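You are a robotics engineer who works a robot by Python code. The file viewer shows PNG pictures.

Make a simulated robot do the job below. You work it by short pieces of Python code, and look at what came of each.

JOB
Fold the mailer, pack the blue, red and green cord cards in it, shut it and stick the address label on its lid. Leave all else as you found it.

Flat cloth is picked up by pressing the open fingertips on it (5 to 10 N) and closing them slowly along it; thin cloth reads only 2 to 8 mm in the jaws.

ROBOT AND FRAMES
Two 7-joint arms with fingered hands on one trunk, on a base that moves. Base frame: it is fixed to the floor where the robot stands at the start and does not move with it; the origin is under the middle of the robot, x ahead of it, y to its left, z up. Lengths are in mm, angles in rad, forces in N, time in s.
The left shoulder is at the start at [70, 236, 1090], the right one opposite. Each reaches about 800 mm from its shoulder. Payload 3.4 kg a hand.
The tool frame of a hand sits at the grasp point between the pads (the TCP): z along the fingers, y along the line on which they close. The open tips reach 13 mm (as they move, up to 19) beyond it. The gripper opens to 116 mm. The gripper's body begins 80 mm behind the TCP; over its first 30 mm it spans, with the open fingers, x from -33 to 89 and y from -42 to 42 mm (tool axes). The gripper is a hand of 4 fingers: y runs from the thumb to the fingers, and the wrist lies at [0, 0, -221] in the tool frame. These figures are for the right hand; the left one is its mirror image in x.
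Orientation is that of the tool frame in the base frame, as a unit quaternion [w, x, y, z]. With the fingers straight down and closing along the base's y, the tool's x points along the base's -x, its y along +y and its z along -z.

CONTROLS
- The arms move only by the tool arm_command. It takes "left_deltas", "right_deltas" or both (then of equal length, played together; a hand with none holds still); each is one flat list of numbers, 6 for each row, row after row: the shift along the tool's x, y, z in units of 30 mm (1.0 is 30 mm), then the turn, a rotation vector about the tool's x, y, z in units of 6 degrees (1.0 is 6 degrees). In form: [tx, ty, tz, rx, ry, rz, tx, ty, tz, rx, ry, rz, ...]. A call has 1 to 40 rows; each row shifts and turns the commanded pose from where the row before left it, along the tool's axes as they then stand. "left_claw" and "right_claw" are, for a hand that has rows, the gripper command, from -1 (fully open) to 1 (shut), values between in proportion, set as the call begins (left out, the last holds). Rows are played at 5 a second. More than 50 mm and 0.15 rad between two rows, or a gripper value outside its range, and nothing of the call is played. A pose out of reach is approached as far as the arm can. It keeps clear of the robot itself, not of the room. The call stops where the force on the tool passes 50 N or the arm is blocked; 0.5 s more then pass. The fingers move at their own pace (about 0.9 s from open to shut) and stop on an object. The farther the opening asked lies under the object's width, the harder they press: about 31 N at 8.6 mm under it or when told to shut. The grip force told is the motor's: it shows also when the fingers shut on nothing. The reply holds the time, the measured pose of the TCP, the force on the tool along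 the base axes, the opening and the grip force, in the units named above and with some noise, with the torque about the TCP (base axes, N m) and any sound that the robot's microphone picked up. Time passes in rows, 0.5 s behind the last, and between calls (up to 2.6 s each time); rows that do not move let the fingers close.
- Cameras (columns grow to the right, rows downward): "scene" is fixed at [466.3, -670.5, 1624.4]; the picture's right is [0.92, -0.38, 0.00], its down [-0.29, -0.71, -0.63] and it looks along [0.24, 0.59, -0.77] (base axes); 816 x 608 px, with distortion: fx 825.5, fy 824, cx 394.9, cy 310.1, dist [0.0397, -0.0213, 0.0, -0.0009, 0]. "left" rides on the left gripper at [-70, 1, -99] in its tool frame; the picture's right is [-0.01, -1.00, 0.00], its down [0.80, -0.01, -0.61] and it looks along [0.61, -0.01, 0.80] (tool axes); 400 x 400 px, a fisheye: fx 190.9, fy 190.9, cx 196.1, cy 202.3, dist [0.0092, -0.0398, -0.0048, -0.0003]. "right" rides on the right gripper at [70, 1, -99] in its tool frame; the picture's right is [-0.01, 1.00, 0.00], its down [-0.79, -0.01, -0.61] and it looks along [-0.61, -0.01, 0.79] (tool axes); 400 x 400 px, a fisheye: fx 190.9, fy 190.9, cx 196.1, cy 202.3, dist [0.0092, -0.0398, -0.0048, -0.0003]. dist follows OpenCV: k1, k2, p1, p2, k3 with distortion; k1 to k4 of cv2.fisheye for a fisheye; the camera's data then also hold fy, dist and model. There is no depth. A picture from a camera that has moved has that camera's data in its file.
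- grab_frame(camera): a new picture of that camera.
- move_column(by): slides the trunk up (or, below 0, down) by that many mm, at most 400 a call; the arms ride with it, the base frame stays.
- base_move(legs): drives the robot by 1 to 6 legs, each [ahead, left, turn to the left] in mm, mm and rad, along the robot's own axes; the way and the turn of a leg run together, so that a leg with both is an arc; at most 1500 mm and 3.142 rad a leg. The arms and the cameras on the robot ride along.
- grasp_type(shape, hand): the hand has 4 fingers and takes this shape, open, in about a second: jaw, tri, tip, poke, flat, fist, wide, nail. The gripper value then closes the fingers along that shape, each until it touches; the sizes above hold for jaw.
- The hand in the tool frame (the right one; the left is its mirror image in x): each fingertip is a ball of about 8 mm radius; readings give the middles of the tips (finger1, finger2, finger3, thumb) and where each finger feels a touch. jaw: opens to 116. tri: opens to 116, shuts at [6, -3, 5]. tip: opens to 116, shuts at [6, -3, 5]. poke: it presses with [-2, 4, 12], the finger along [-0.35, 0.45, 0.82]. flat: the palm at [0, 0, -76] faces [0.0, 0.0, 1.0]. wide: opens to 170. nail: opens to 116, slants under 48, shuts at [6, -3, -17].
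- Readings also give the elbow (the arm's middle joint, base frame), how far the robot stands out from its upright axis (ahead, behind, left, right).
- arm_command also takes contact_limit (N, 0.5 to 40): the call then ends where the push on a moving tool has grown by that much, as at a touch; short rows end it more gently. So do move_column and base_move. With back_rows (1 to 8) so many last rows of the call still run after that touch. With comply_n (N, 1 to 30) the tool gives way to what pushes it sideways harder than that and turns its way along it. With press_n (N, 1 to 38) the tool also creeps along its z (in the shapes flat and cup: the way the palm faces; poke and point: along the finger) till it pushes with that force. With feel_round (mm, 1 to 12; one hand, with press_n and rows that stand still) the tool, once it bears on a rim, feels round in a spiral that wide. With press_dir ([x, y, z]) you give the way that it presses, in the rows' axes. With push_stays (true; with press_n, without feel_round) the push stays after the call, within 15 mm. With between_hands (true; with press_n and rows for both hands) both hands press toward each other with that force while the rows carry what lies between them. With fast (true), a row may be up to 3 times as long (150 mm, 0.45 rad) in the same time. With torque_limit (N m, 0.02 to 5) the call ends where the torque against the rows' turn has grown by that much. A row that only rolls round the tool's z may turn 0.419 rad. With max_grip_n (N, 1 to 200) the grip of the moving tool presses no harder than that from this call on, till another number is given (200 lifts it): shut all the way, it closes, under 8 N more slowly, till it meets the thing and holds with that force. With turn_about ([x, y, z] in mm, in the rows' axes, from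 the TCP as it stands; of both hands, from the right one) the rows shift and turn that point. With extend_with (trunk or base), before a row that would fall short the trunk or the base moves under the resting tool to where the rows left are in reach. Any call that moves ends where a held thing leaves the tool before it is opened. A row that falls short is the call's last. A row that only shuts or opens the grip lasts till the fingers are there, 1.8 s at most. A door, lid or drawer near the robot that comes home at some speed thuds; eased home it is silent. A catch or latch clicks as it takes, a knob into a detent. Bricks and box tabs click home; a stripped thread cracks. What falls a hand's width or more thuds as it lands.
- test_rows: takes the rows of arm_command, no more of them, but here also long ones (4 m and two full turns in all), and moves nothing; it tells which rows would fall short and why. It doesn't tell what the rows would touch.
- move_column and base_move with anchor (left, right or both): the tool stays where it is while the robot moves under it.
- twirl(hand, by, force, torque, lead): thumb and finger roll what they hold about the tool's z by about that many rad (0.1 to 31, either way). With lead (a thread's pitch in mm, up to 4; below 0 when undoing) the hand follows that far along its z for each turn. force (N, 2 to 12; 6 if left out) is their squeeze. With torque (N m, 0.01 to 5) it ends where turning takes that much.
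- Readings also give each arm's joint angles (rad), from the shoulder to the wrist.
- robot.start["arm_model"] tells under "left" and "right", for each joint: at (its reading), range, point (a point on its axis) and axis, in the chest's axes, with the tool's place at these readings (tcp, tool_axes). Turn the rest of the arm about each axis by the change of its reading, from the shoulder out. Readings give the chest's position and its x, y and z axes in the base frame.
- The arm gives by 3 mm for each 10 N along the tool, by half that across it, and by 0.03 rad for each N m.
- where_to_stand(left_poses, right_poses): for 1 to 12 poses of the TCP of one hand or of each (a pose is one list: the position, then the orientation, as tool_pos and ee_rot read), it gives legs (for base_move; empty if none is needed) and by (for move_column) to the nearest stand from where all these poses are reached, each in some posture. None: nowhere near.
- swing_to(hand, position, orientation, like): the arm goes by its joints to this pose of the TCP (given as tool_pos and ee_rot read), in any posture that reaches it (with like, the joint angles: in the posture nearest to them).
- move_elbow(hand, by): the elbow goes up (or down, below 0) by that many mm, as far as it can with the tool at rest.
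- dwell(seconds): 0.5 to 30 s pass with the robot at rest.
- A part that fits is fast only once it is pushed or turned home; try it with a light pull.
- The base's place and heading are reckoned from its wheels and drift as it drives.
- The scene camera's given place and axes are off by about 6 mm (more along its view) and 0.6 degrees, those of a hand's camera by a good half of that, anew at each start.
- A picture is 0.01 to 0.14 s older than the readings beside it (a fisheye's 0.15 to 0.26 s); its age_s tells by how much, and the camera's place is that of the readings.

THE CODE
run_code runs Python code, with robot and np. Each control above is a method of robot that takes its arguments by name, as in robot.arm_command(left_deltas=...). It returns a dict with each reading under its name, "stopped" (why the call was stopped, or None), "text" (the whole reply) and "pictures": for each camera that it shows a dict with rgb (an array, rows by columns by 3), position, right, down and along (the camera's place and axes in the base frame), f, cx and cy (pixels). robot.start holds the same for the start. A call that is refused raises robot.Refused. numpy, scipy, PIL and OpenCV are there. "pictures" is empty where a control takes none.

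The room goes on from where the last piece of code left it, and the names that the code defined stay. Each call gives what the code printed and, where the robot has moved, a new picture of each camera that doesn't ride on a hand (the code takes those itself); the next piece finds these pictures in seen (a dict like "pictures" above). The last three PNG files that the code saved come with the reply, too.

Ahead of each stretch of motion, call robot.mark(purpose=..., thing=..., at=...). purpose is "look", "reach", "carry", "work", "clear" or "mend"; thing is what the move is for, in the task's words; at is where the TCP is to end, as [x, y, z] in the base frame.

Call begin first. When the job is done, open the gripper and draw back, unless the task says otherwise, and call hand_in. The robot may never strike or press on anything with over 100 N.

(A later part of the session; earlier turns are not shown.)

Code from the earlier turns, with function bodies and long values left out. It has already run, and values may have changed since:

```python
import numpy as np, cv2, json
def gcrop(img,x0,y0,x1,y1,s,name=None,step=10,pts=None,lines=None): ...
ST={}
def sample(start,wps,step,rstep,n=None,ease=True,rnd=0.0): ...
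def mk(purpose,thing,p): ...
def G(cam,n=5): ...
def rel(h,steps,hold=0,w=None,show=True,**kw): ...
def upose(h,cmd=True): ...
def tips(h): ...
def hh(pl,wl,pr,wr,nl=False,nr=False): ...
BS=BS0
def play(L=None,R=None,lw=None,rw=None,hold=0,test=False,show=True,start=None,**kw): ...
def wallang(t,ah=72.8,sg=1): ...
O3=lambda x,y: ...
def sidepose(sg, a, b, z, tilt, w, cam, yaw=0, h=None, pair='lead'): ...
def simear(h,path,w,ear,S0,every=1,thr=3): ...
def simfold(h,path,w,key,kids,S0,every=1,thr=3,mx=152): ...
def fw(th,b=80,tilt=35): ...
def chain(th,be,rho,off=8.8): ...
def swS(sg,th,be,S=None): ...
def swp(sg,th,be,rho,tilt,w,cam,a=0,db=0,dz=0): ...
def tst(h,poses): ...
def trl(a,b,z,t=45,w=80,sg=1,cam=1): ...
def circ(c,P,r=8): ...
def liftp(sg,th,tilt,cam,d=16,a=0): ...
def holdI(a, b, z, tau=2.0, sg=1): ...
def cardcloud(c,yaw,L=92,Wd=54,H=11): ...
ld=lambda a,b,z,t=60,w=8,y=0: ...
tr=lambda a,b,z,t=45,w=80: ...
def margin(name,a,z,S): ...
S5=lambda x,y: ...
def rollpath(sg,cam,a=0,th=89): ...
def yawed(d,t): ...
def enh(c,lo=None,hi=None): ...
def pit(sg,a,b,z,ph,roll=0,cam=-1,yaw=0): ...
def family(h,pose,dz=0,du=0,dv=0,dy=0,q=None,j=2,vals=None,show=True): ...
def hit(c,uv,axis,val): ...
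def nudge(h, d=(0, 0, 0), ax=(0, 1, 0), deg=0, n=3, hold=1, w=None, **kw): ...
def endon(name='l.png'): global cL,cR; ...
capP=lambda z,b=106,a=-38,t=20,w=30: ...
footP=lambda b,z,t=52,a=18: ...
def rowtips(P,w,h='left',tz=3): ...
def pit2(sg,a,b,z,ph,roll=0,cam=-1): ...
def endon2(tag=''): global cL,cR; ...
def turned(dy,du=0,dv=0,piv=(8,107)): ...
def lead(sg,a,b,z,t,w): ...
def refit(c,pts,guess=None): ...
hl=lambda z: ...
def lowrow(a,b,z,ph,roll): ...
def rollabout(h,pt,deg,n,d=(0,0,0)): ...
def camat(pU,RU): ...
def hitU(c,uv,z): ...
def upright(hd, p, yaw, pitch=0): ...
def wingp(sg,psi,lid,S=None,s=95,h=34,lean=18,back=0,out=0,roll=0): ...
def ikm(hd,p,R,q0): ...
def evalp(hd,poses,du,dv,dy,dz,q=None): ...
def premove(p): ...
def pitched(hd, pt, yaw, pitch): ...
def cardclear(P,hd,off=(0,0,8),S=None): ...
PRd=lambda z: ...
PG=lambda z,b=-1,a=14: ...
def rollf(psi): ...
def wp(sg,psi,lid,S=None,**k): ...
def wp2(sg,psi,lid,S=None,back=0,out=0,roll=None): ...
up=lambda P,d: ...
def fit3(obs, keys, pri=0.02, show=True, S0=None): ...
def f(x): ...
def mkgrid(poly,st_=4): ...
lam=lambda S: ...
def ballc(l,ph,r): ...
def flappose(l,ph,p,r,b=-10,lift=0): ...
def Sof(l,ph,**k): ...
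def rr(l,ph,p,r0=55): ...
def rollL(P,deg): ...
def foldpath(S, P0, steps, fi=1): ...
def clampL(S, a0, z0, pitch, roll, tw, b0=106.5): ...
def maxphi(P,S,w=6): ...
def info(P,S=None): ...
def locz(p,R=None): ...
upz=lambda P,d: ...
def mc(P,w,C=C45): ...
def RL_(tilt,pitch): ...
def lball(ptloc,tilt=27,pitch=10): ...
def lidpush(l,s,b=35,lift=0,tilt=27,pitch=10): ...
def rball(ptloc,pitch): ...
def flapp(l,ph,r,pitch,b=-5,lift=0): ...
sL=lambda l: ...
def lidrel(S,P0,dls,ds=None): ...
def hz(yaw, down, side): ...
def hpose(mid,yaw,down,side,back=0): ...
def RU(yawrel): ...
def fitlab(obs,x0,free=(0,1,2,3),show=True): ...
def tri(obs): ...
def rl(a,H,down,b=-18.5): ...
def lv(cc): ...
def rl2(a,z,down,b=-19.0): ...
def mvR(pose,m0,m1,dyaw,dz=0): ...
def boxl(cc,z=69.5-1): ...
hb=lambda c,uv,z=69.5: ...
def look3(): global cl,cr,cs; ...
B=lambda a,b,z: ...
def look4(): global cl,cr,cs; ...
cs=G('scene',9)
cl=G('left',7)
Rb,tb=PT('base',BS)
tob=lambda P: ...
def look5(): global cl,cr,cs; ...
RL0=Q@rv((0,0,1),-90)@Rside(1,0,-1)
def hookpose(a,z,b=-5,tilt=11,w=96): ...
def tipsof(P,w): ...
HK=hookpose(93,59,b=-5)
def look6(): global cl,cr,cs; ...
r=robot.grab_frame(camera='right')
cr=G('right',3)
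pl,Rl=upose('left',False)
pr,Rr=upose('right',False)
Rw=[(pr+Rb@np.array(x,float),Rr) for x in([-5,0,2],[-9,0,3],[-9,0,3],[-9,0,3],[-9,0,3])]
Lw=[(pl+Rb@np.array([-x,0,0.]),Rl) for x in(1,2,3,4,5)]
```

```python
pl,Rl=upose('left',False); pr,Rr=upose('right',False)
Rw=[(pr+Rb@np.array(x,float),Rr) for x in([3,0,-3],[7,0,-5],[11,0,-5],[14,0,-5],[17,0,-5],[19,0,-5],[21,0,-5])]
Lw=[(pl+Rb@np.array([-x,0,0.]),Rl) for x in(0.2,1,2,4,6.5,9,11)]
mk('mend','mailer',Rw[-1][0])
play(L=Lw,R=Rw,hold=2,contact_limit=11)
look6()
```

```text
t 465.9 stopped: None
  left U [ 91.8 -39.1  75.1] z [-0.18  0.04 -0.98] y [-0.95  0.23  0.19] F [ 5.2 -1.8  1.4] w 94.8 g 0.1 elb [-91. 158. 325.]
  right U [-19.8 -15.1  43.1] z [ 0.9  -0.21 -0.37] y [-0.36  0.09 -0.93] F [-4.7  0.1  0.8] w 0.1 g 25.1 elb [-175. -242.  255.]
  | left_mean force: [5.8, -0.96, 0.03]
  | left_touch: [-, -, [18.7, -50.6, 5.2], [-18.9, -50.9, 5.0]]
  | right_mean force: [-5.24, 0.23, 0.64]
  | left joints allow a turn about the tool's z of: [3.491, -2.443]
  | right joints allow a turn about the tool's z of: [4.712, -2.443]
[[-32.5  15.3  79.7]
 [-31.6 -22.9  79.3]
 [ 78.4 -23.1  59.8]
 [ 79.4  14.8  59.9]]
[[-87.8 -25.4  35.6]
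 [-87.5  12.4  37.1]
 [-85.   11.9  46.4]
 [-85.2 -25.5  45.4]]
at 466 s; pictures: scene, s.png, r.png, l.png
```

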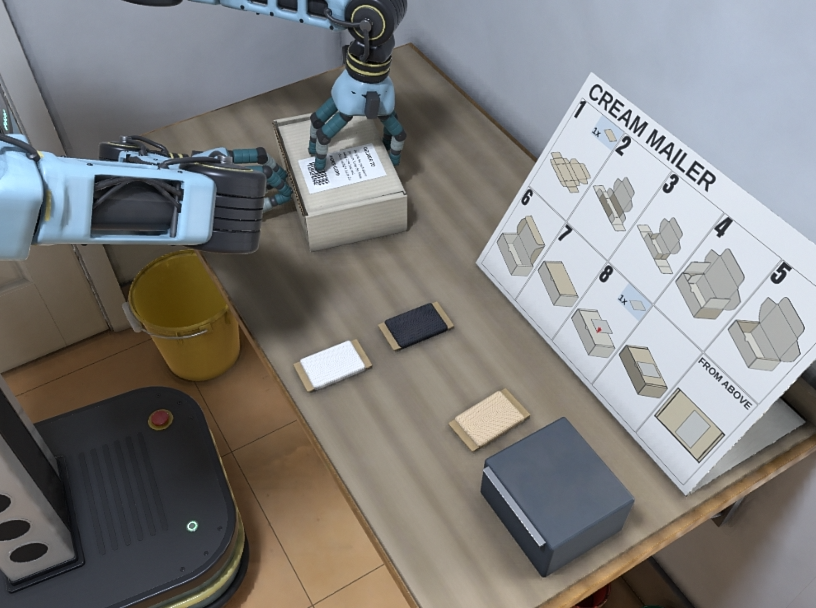

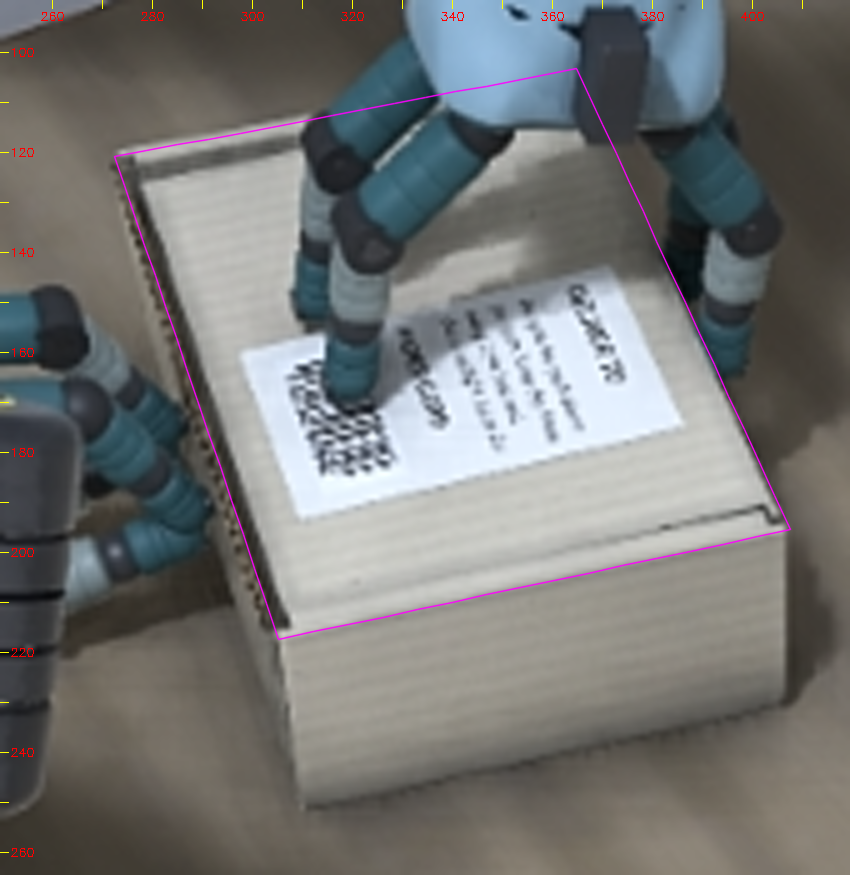

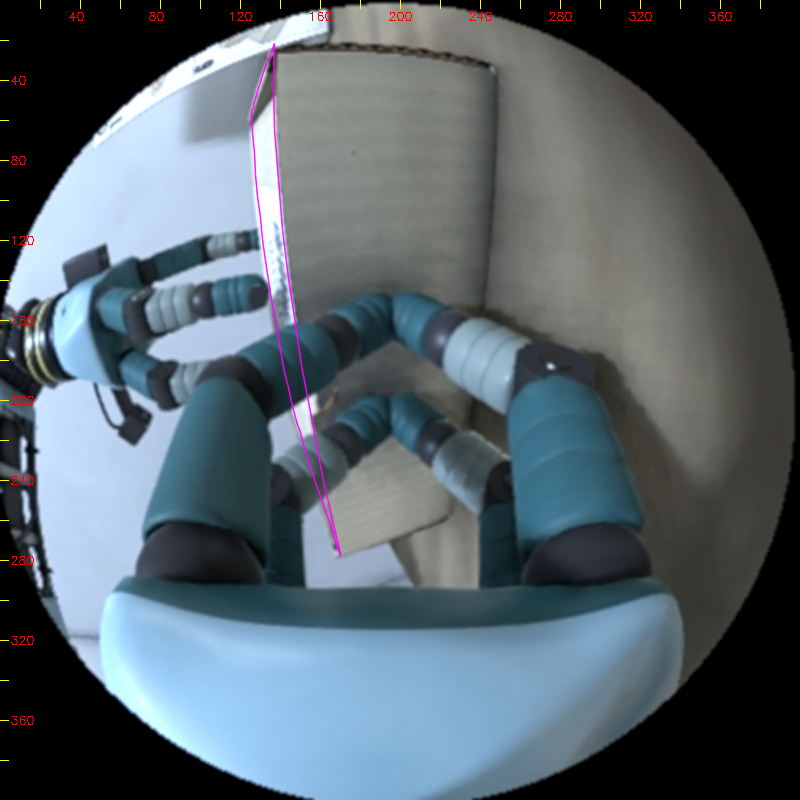

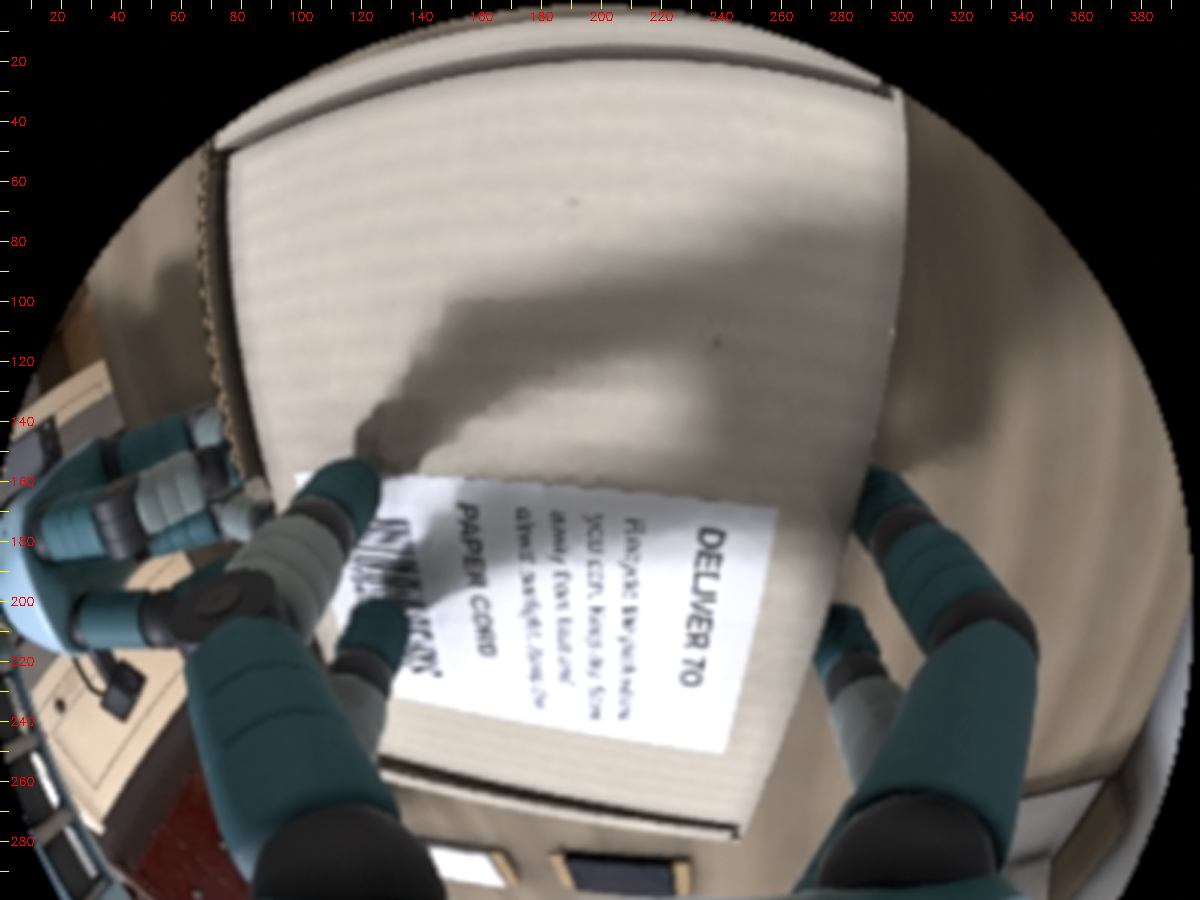

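```python
pl,Rl=upose('left'); pr,Rr=upose('right')
Rw=[(pr+Rb@np.array(x,float),Rr) for x in([1.5,0,2],[3,0,4],[4.5,0,6])]
Lw=[(pl+Rb@np.array([-x,0,0.]),Rl) for x in(1,2,3)]
mk('mend','mailer',Rw[-1][0])
play(L=Lw,R=Rw,hold=2,contact_limit=8)
look6()
```

```text
t 467.6 stopped: None
  left U [ 89.7 -38.5  75.8] z [-0.18  0.04 -0.98] y [-0.96  0.23  0.18] F [ 9.2 -2.   0.5] w 95.4 g 0.0 elb [-94. 161. 321.]
  right U [-17.4 -14.7  47.9] z [ 0.9  -0.21 -0.38] y [-0.37  0.09 -0.93] F [-9.9  1.7 -1.8] w 0.1 g 25.0 elb [-173. -241.  257.]
  | left_mean force: [9.64, -1.16, 0.19]
  | left_touch: [-, -, [19.1, -51.6, 4.8], [-17.9, -51.7, 4.4]]
  | right_mean force: [-9.85, 1.19, -1.77]
  | left joints allow a turn about the tool's z of: [3.491, -2.443]
  | right joints allow a turn about the tool's z of: [4.887, -2.443]
[[-34.8  15.3  80.1]
 [-33.8 -22.9  79.7]
 [ 78.1 -23.3  60.4]
 [ 77.3  15.   61. ]]
[[-85.7 -24.3  40.4]
 [-85.3  13.4  41.9]
 [-83.2  14.   49.6]
 [-83.  -24.9  49. ]]
at 468 s; pictures: scene, s.png, r.png, l.png
```

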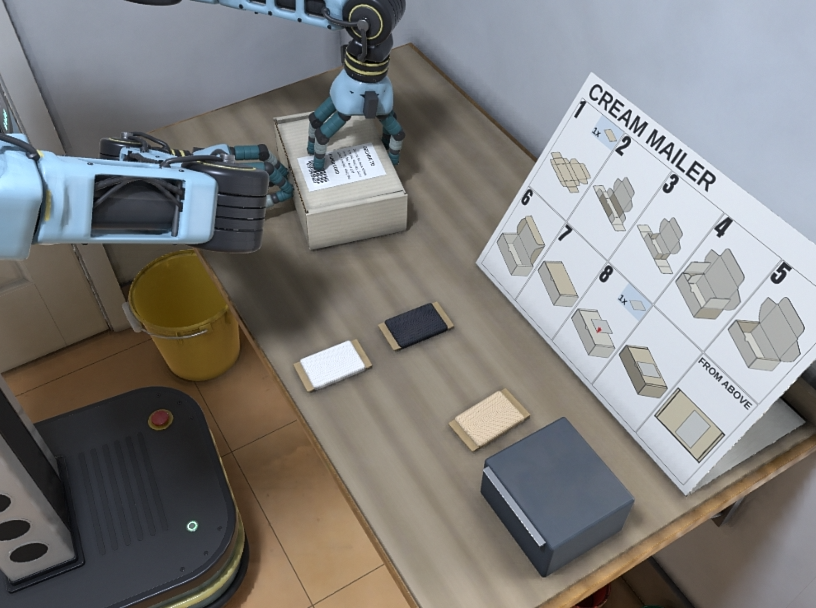

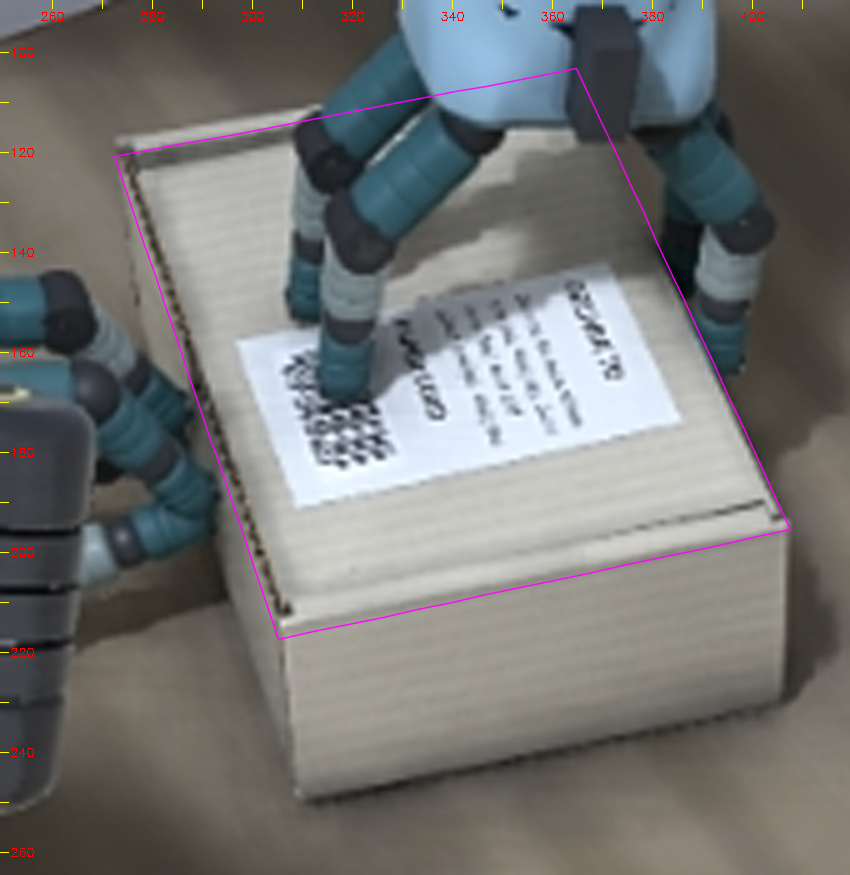

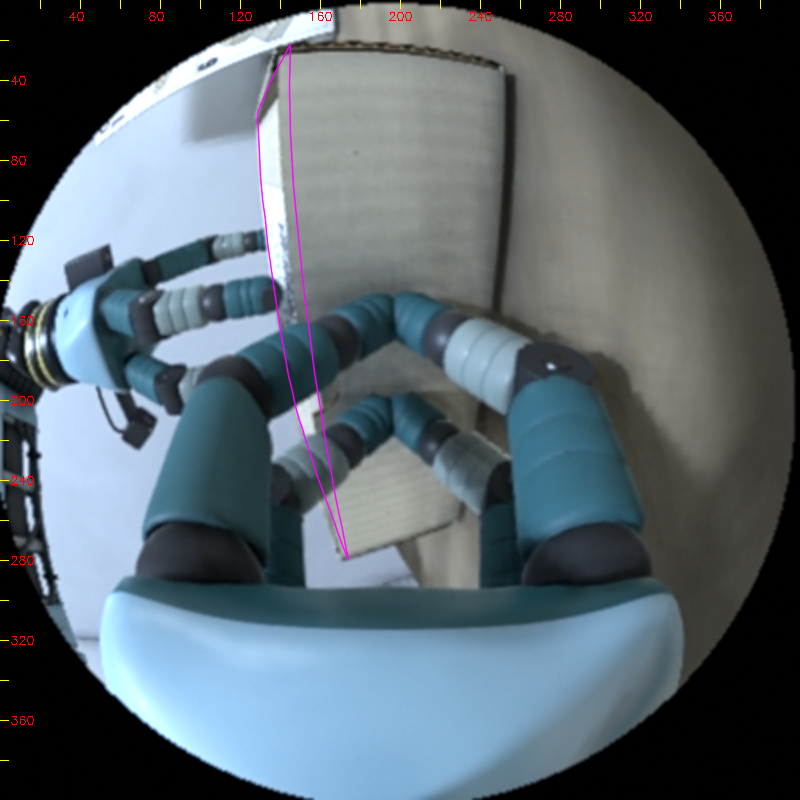

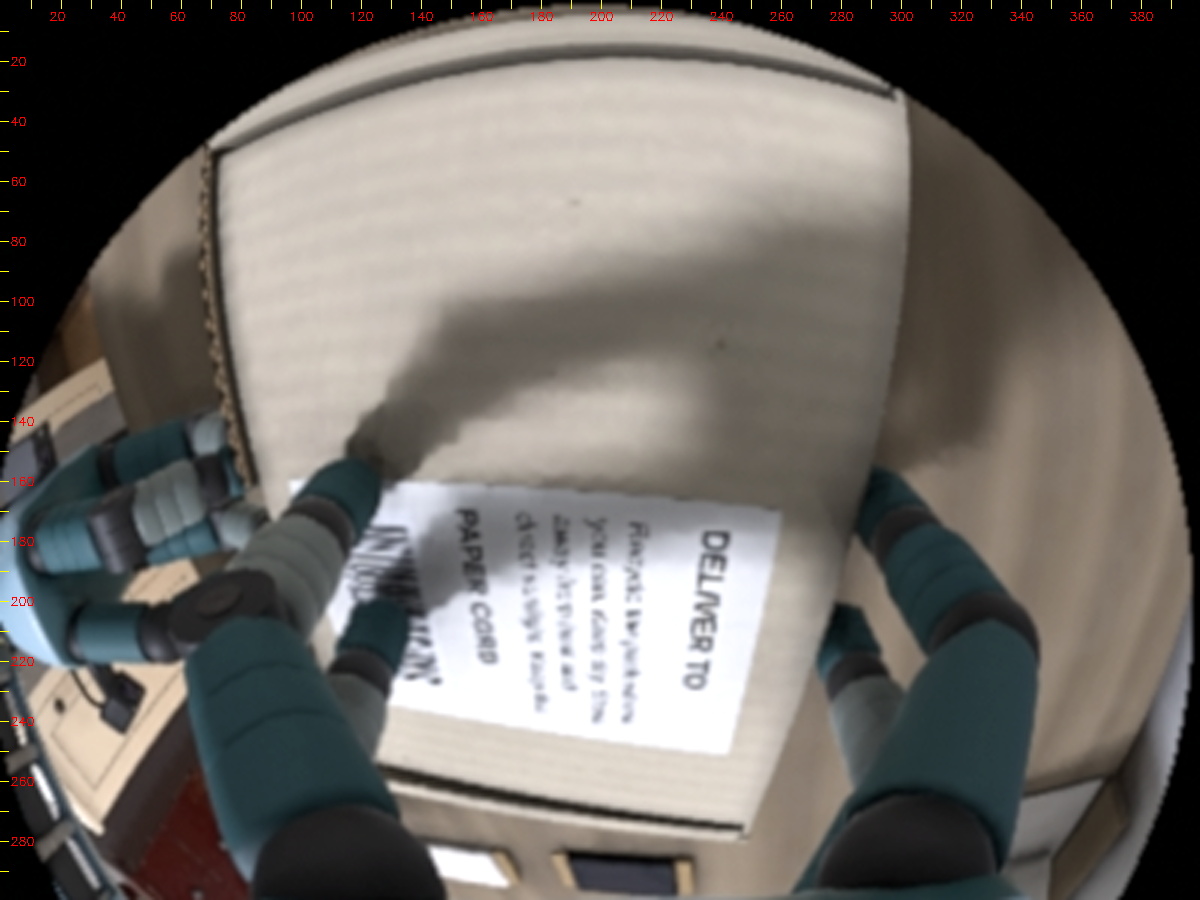

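```python
pl,Rl=upose('left'); pr,Rr=upose('right')
Rw=[(pr+Rb@np.array(x,float),Rr) for x in([-1.5,0,-4],[-4,0,-6],[-4.5,0,-6],[-4.5,0,-6],[-4.5,0,-6])]
Lw=[(pl+Rb@np.array([2,0,0.]),Rl),(pl+Rb@np.array([8,0,0.]),Rl),hookpose(89,66,-6,9),hookpose(89,80,-8,6),hookpose(92,90,-10,3)]
for l in Lw: print(tipsof(l,96)[[0,2]].tolist())
mk('mend','mailer',Lw[-1][0])
play(L=Lw,R=Rw)
look6()
```

```text
[[-33.8, 15.0, 79.6], [76.4, 14.7, 59.4]]
[[-27.8, 15.0, 79.6], [82.4, 14.7, 59.4]]
[[-21.6, 13.0, 83.5], [89.0, 13.0, 66.0]]
[[-22.4, 11.0, 91.7], [89.0, 11.0, 80.0]]
[[-19.8, 9.0, 95.9], [92.0, 9.0, 90.0]]
t 469.3 stopped: None
  left U [100.1 -47.2  99.3] z [-0.06  0.01 -1.  ] y [-0.97  0.23  0.06] F [ 0.7 -0.1  0. ] w 95.7 g 0.1 elb [-90. 178. 329.]
  right U [-18.1 -16.1  43.9] z [ 0.9  -0.22 -0.37] y [-0.36  0.09 -0.93] F [0.  0.8 0.1] w 0.1 g 25.1 elb [-173. -243.  252.]
  | left joints allow a turn about the tool's z of: [3.665, -2.269]
  | right joints allow a turn about the tool's z of: [4.712, -2.443]
[[-23.    9.   96.7]
 [-21.7 -29.2  96.5]
 [ 89.2 -29.5  89.9]
 [ 88.    8.4  90.4]]
[[-86.1 -25.9  36.4]
 [-85.5  11.8  37.9]
 [-83.4  12.4  45.7]
 [-83.5 -26.5  45.1]]
at 469 s; pictures: scene, s.png, r.png, l.png
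```

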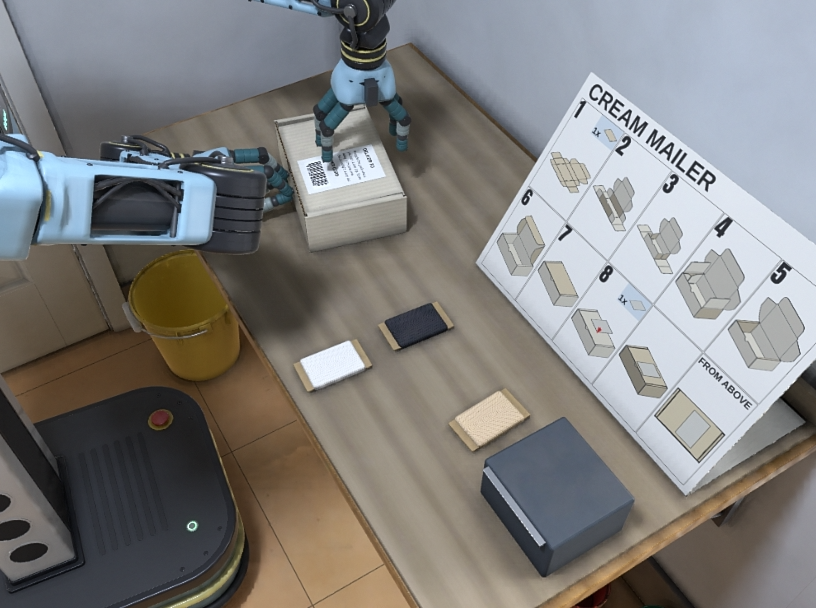

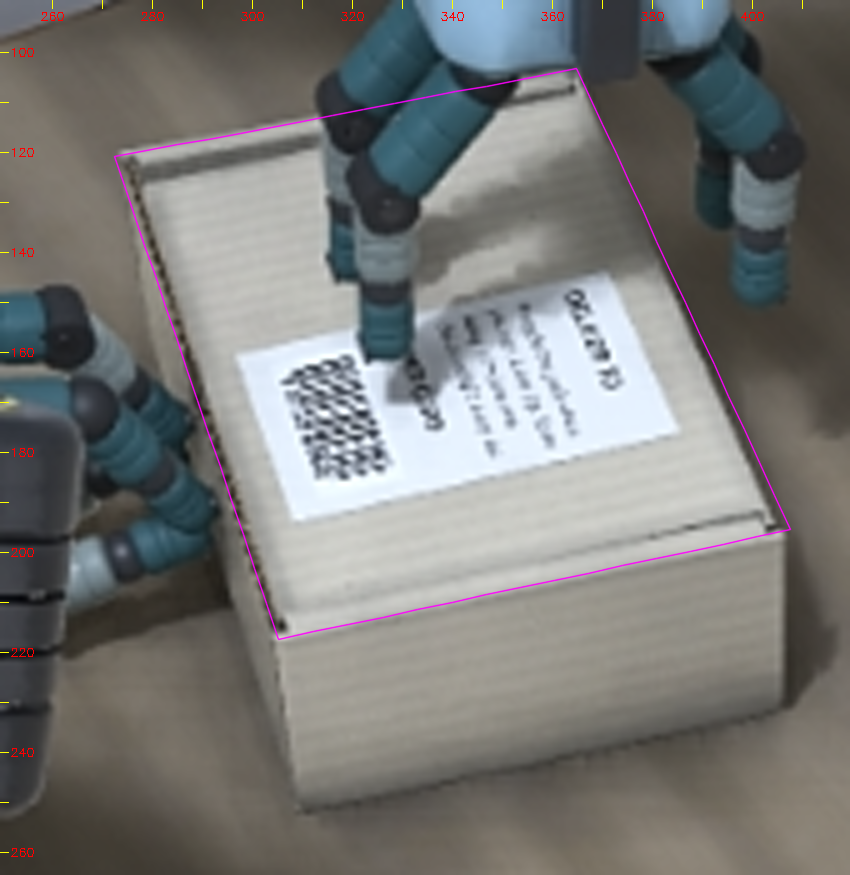

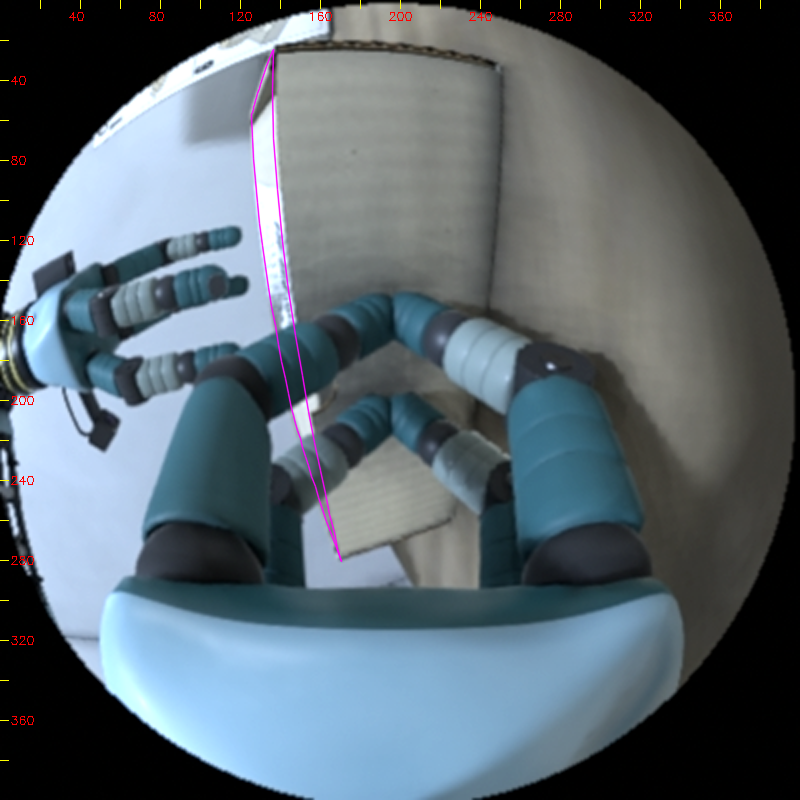

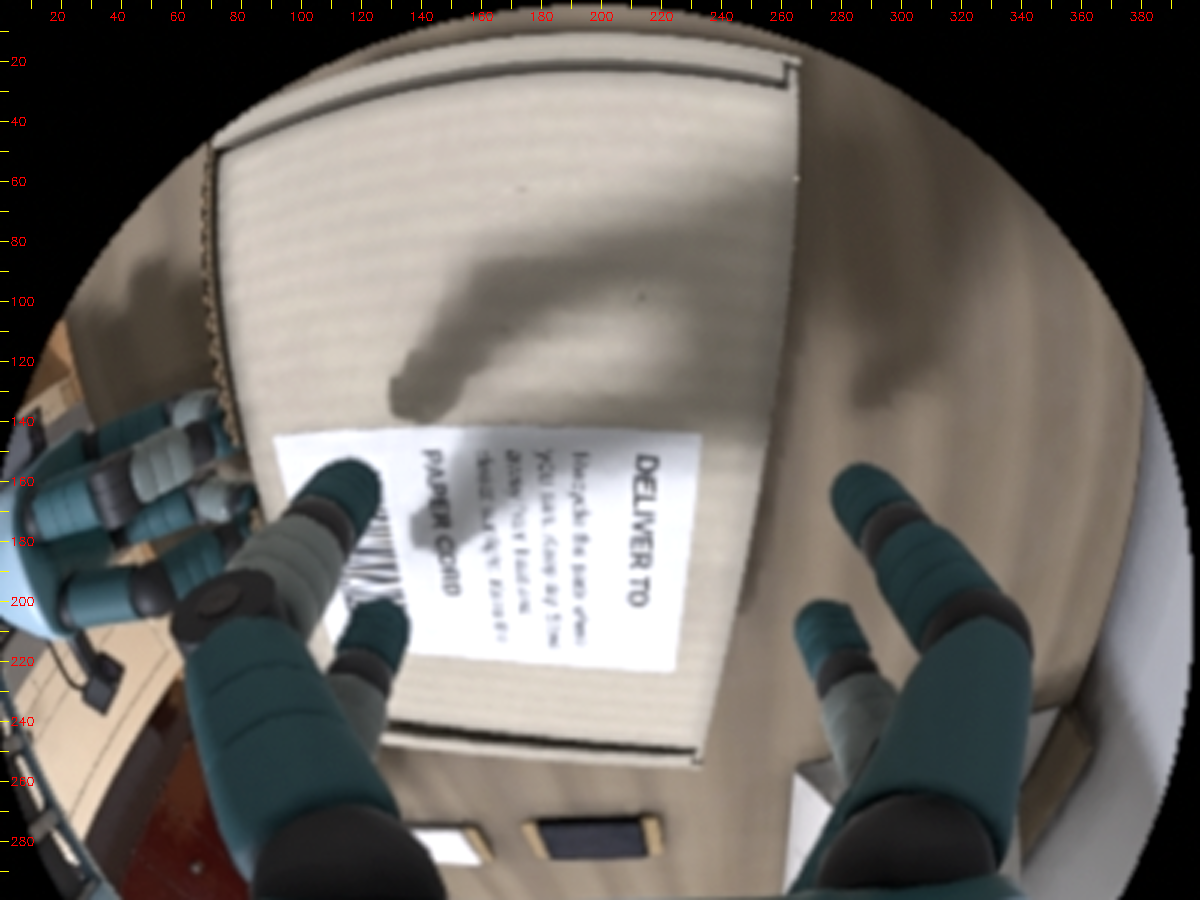

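```python
BS.update(F=90,B=90,lid=91.5,T=90)
for name,o in dict(FR=[(cs,(385.5,175.5)),(cl,(224.5,223))],FL=[(cs,(371,143.7)),(cl,(233,144.5))],NL=[(cs,(296.5,160)),(cl,(91,145))]).items():
    X,e=tri(o); print(name,tob(X).round(1),e)
print('NR',hb(cs,(309,194),67))
pl,Rl=upose('left',False)
Lw=sample((pl,Rl),[(B(39,-13,97),RL0),(B(40,-14,92),RL0),(B(40,-14,83),RL0)],5,0.03,n=6)[0]
mk('work','address label',Lw[-1][0])
play(L=Lw,lw=5,max_grip_n=200)
print(tob(tips('left')).round(1))
print([hh((B(-46,b,78),RL0),5,upose('right',False),0) for b in(-14,-26,-38)])
```

```text
FR [[ 55.  -63.1  69.6]] [0.8, 0.8]
FL [[54.6 12.2 69.4]] [1.0, 1.0]
NL [[-58.8  12.7  66.8]] [0.3, 0.3]
NR [-57.8 -64.2  66. ]
t 471.1 stopped: None
  left U [107.6 -53.6  84.1] z [ 0.  0. -1.] y [-0.97  0.23  0.  ] F [0.3 0.2 1.6] w 5.2 g 0.0 elb [-93. 181. 322.]
  right U [-18.6 -15.9  43.9] z [ 0.9  -0.22 -0.37] y [-0.36  0.09 -0.93] F [-0.6 -0.  -0.5] w 0.1 g 24.6 elb [-173. -241.  257.]
  | left joints allow a turn about the tool's z of: [3.665, -2.269]
[[ 37.    4.2  80.3]
 [ 36.7 -32.8  80.2]
 [ 50.7 -33.2  80.1]
 [ 49.9   4.3  80.1]]
[(10.9, 'f3p'), (15.3, 'f3p'), (11.2, 'thp')]
at 471 s; pictures: scene
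```

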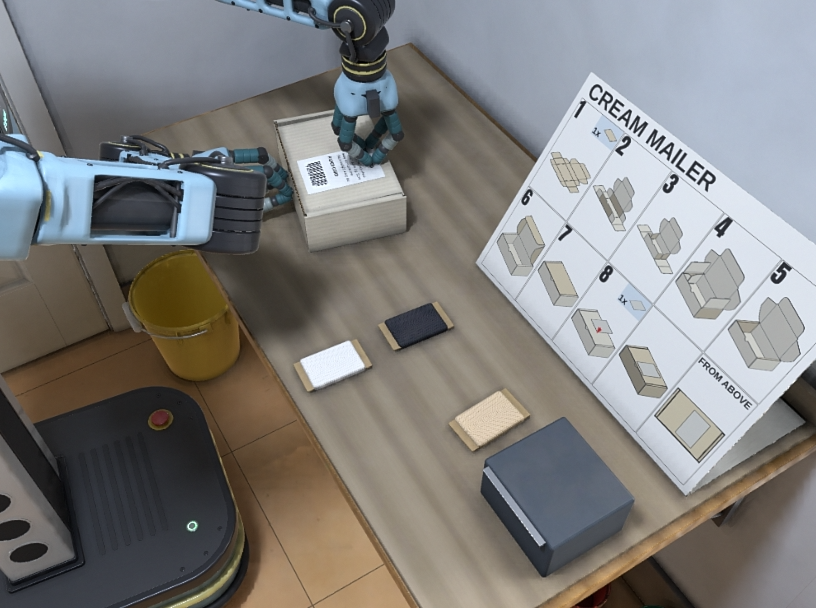

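```python
d=Rb@np.array([-1,0,0.])
def wipe(n=11,L=89,N=16):
    s=np.ones(n); s[0]=s[-1]=0.5; s=s/s.sum()*L
    mk('work','address label',upose('left',False)[0]+L*d)
    return rel('left',[d*0]*2+[d*x+[0,0,-0.02*x] for x in s],press_n=N)
wipe()
look6()
```

```text
t 474.4 stopped: None
  left U [ 22.7 -33.9  78.9] z [ 0.01 -0.   -1.  ] y [-0.97  0.23 -0.01] F [ 3.9 -1.  14.5] w 6.8 g 6.6 elb [-99. 249. 299.]
  right U [-18.8 -14.9  44.5] z [ 0.9  -0.22 -0.37] y [-0.36  0.09 -0.93] F [-1.1  0.8  0.2] w 0.1 g 25.1 elb [-173. -237.  256.]
  | left_touch: [-, -, -, [-20.0, -7.2, 9.9]]
  | left joints allow a turn about the tool's z of: [4.014, -2.269]
[[-50.    3.4  74.8]
 [-50.1 -33.8  74.9]
 [-38.1 -33.8  76. ]
 [-36.    2.1  76.5]]
[[-87.  -24.9  37. ]
 [-86.6  12.8  38.5]
 [-84.5  13.4  46.3]
 [-84.4 -25.5  45.7]]
at 474 s; pictures: scene, s.png, r.png, l.png
```

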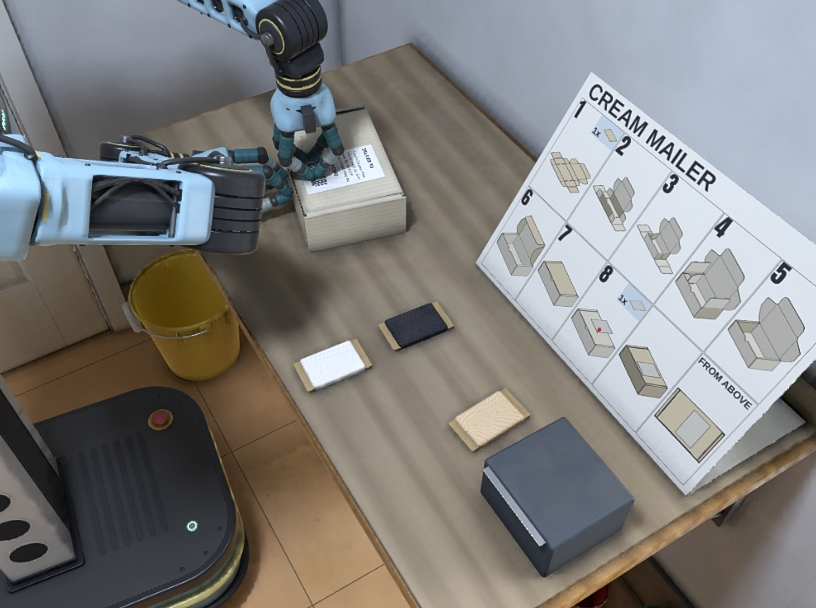

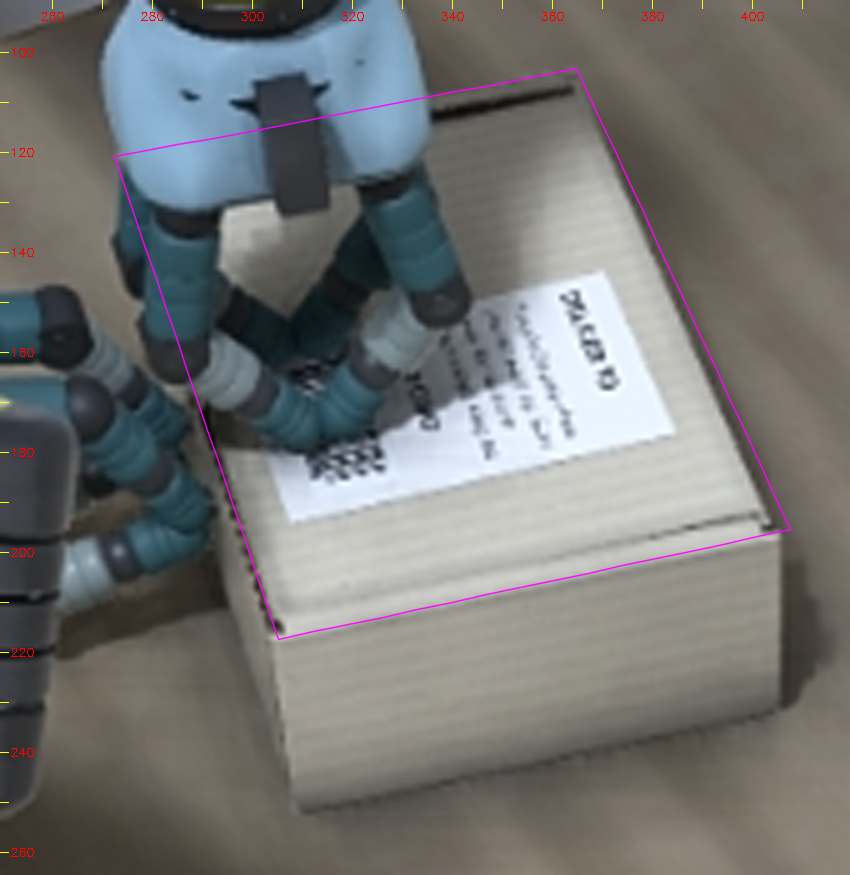

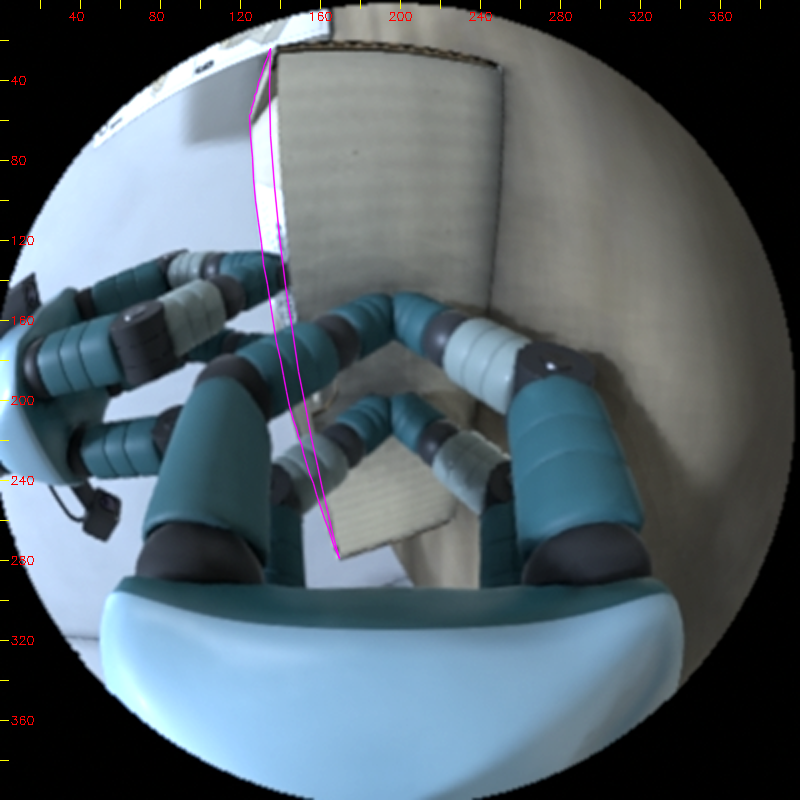

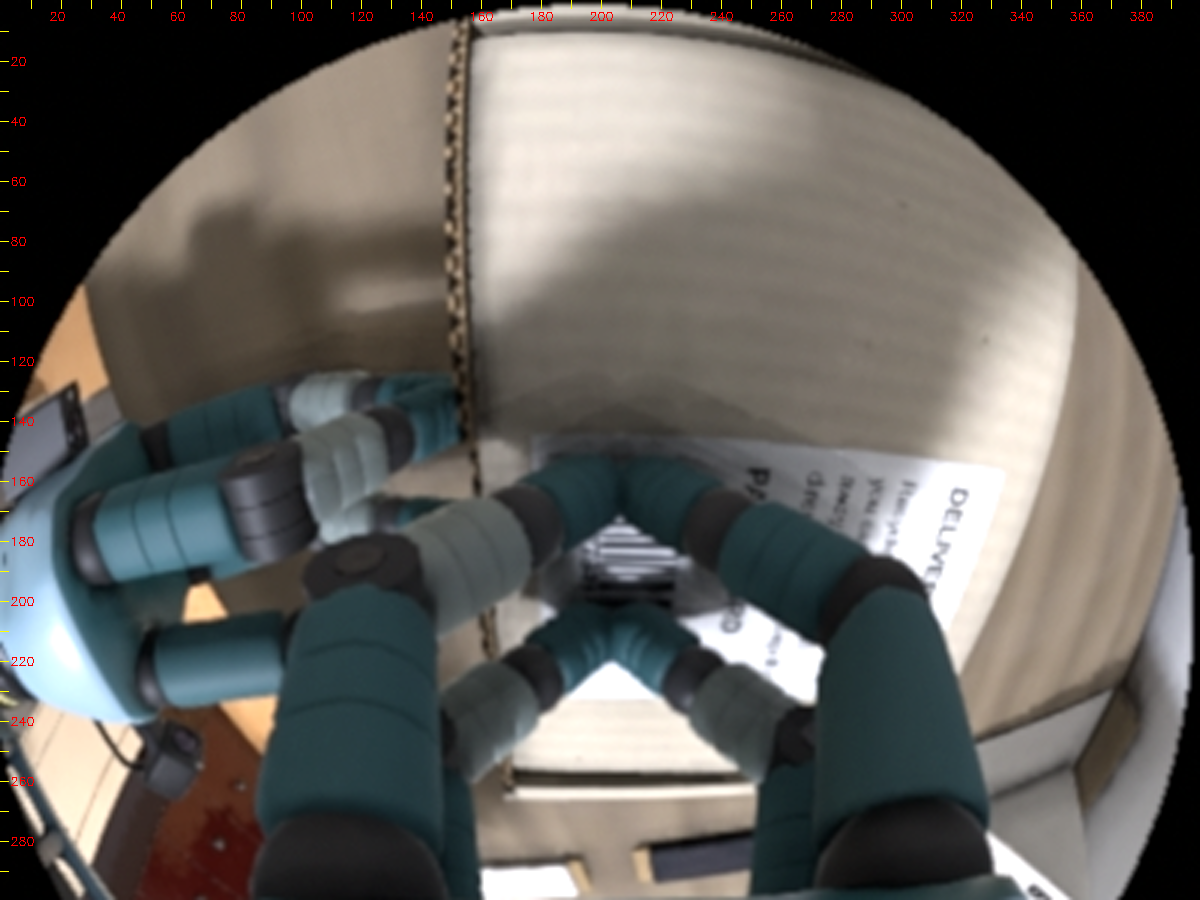

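```python
for b in(-26,-38.5):
    pl,Rl=upose('left'); q=tob(pl)[0]
    wps=[(B(q[0],q[1],84),RL0),(B(q[0]+10,q[1]-1,91),RL0),(B(32,b+1,93),RL0),(B(41,b,89),RL0),(B(41,b,82.5),RL0)]
    Lw=[wps[0],wps[1]]+sample(wps[1],wps[2:3],28,0.1,ease=False)[0]+wps[3:]
    mk('work','address label',Lw[-1][0])
    r=play(L=Lw,show=False); print(r['stopped'],tob(tips('left')).round(1).tolist(),ST['left_wrist_force'])
    if r['stopped']: break
    r=wipe(L=90)
    if r['stopped']: break
look6()
```

```text
stopped in row 3 (left hand): the held thing left the tool; the commanded pose is now the measured one [[-54.8, 5.9, 79.1], [-54.6, -31.6, 79.8], [-34.0, -32.5, 78.9], [-35.1, 5.4, 79.3]] [-0.4, -0.9, 0.1]
[[-54.8   5.9  79.1]
 [-54.6 -31.6  79.8]
 [-34.  -32.5  78.9]
 [-35.1   5.4  79.3]]
[[-86.6 -24.4  37.1]
 [-86.1  13.3  38.6]
 [-84.   13.9  46.4]
 [-84.  -25.   45.8]]
at 475 s; pictures: scene, s.png, r.png, l.png
```

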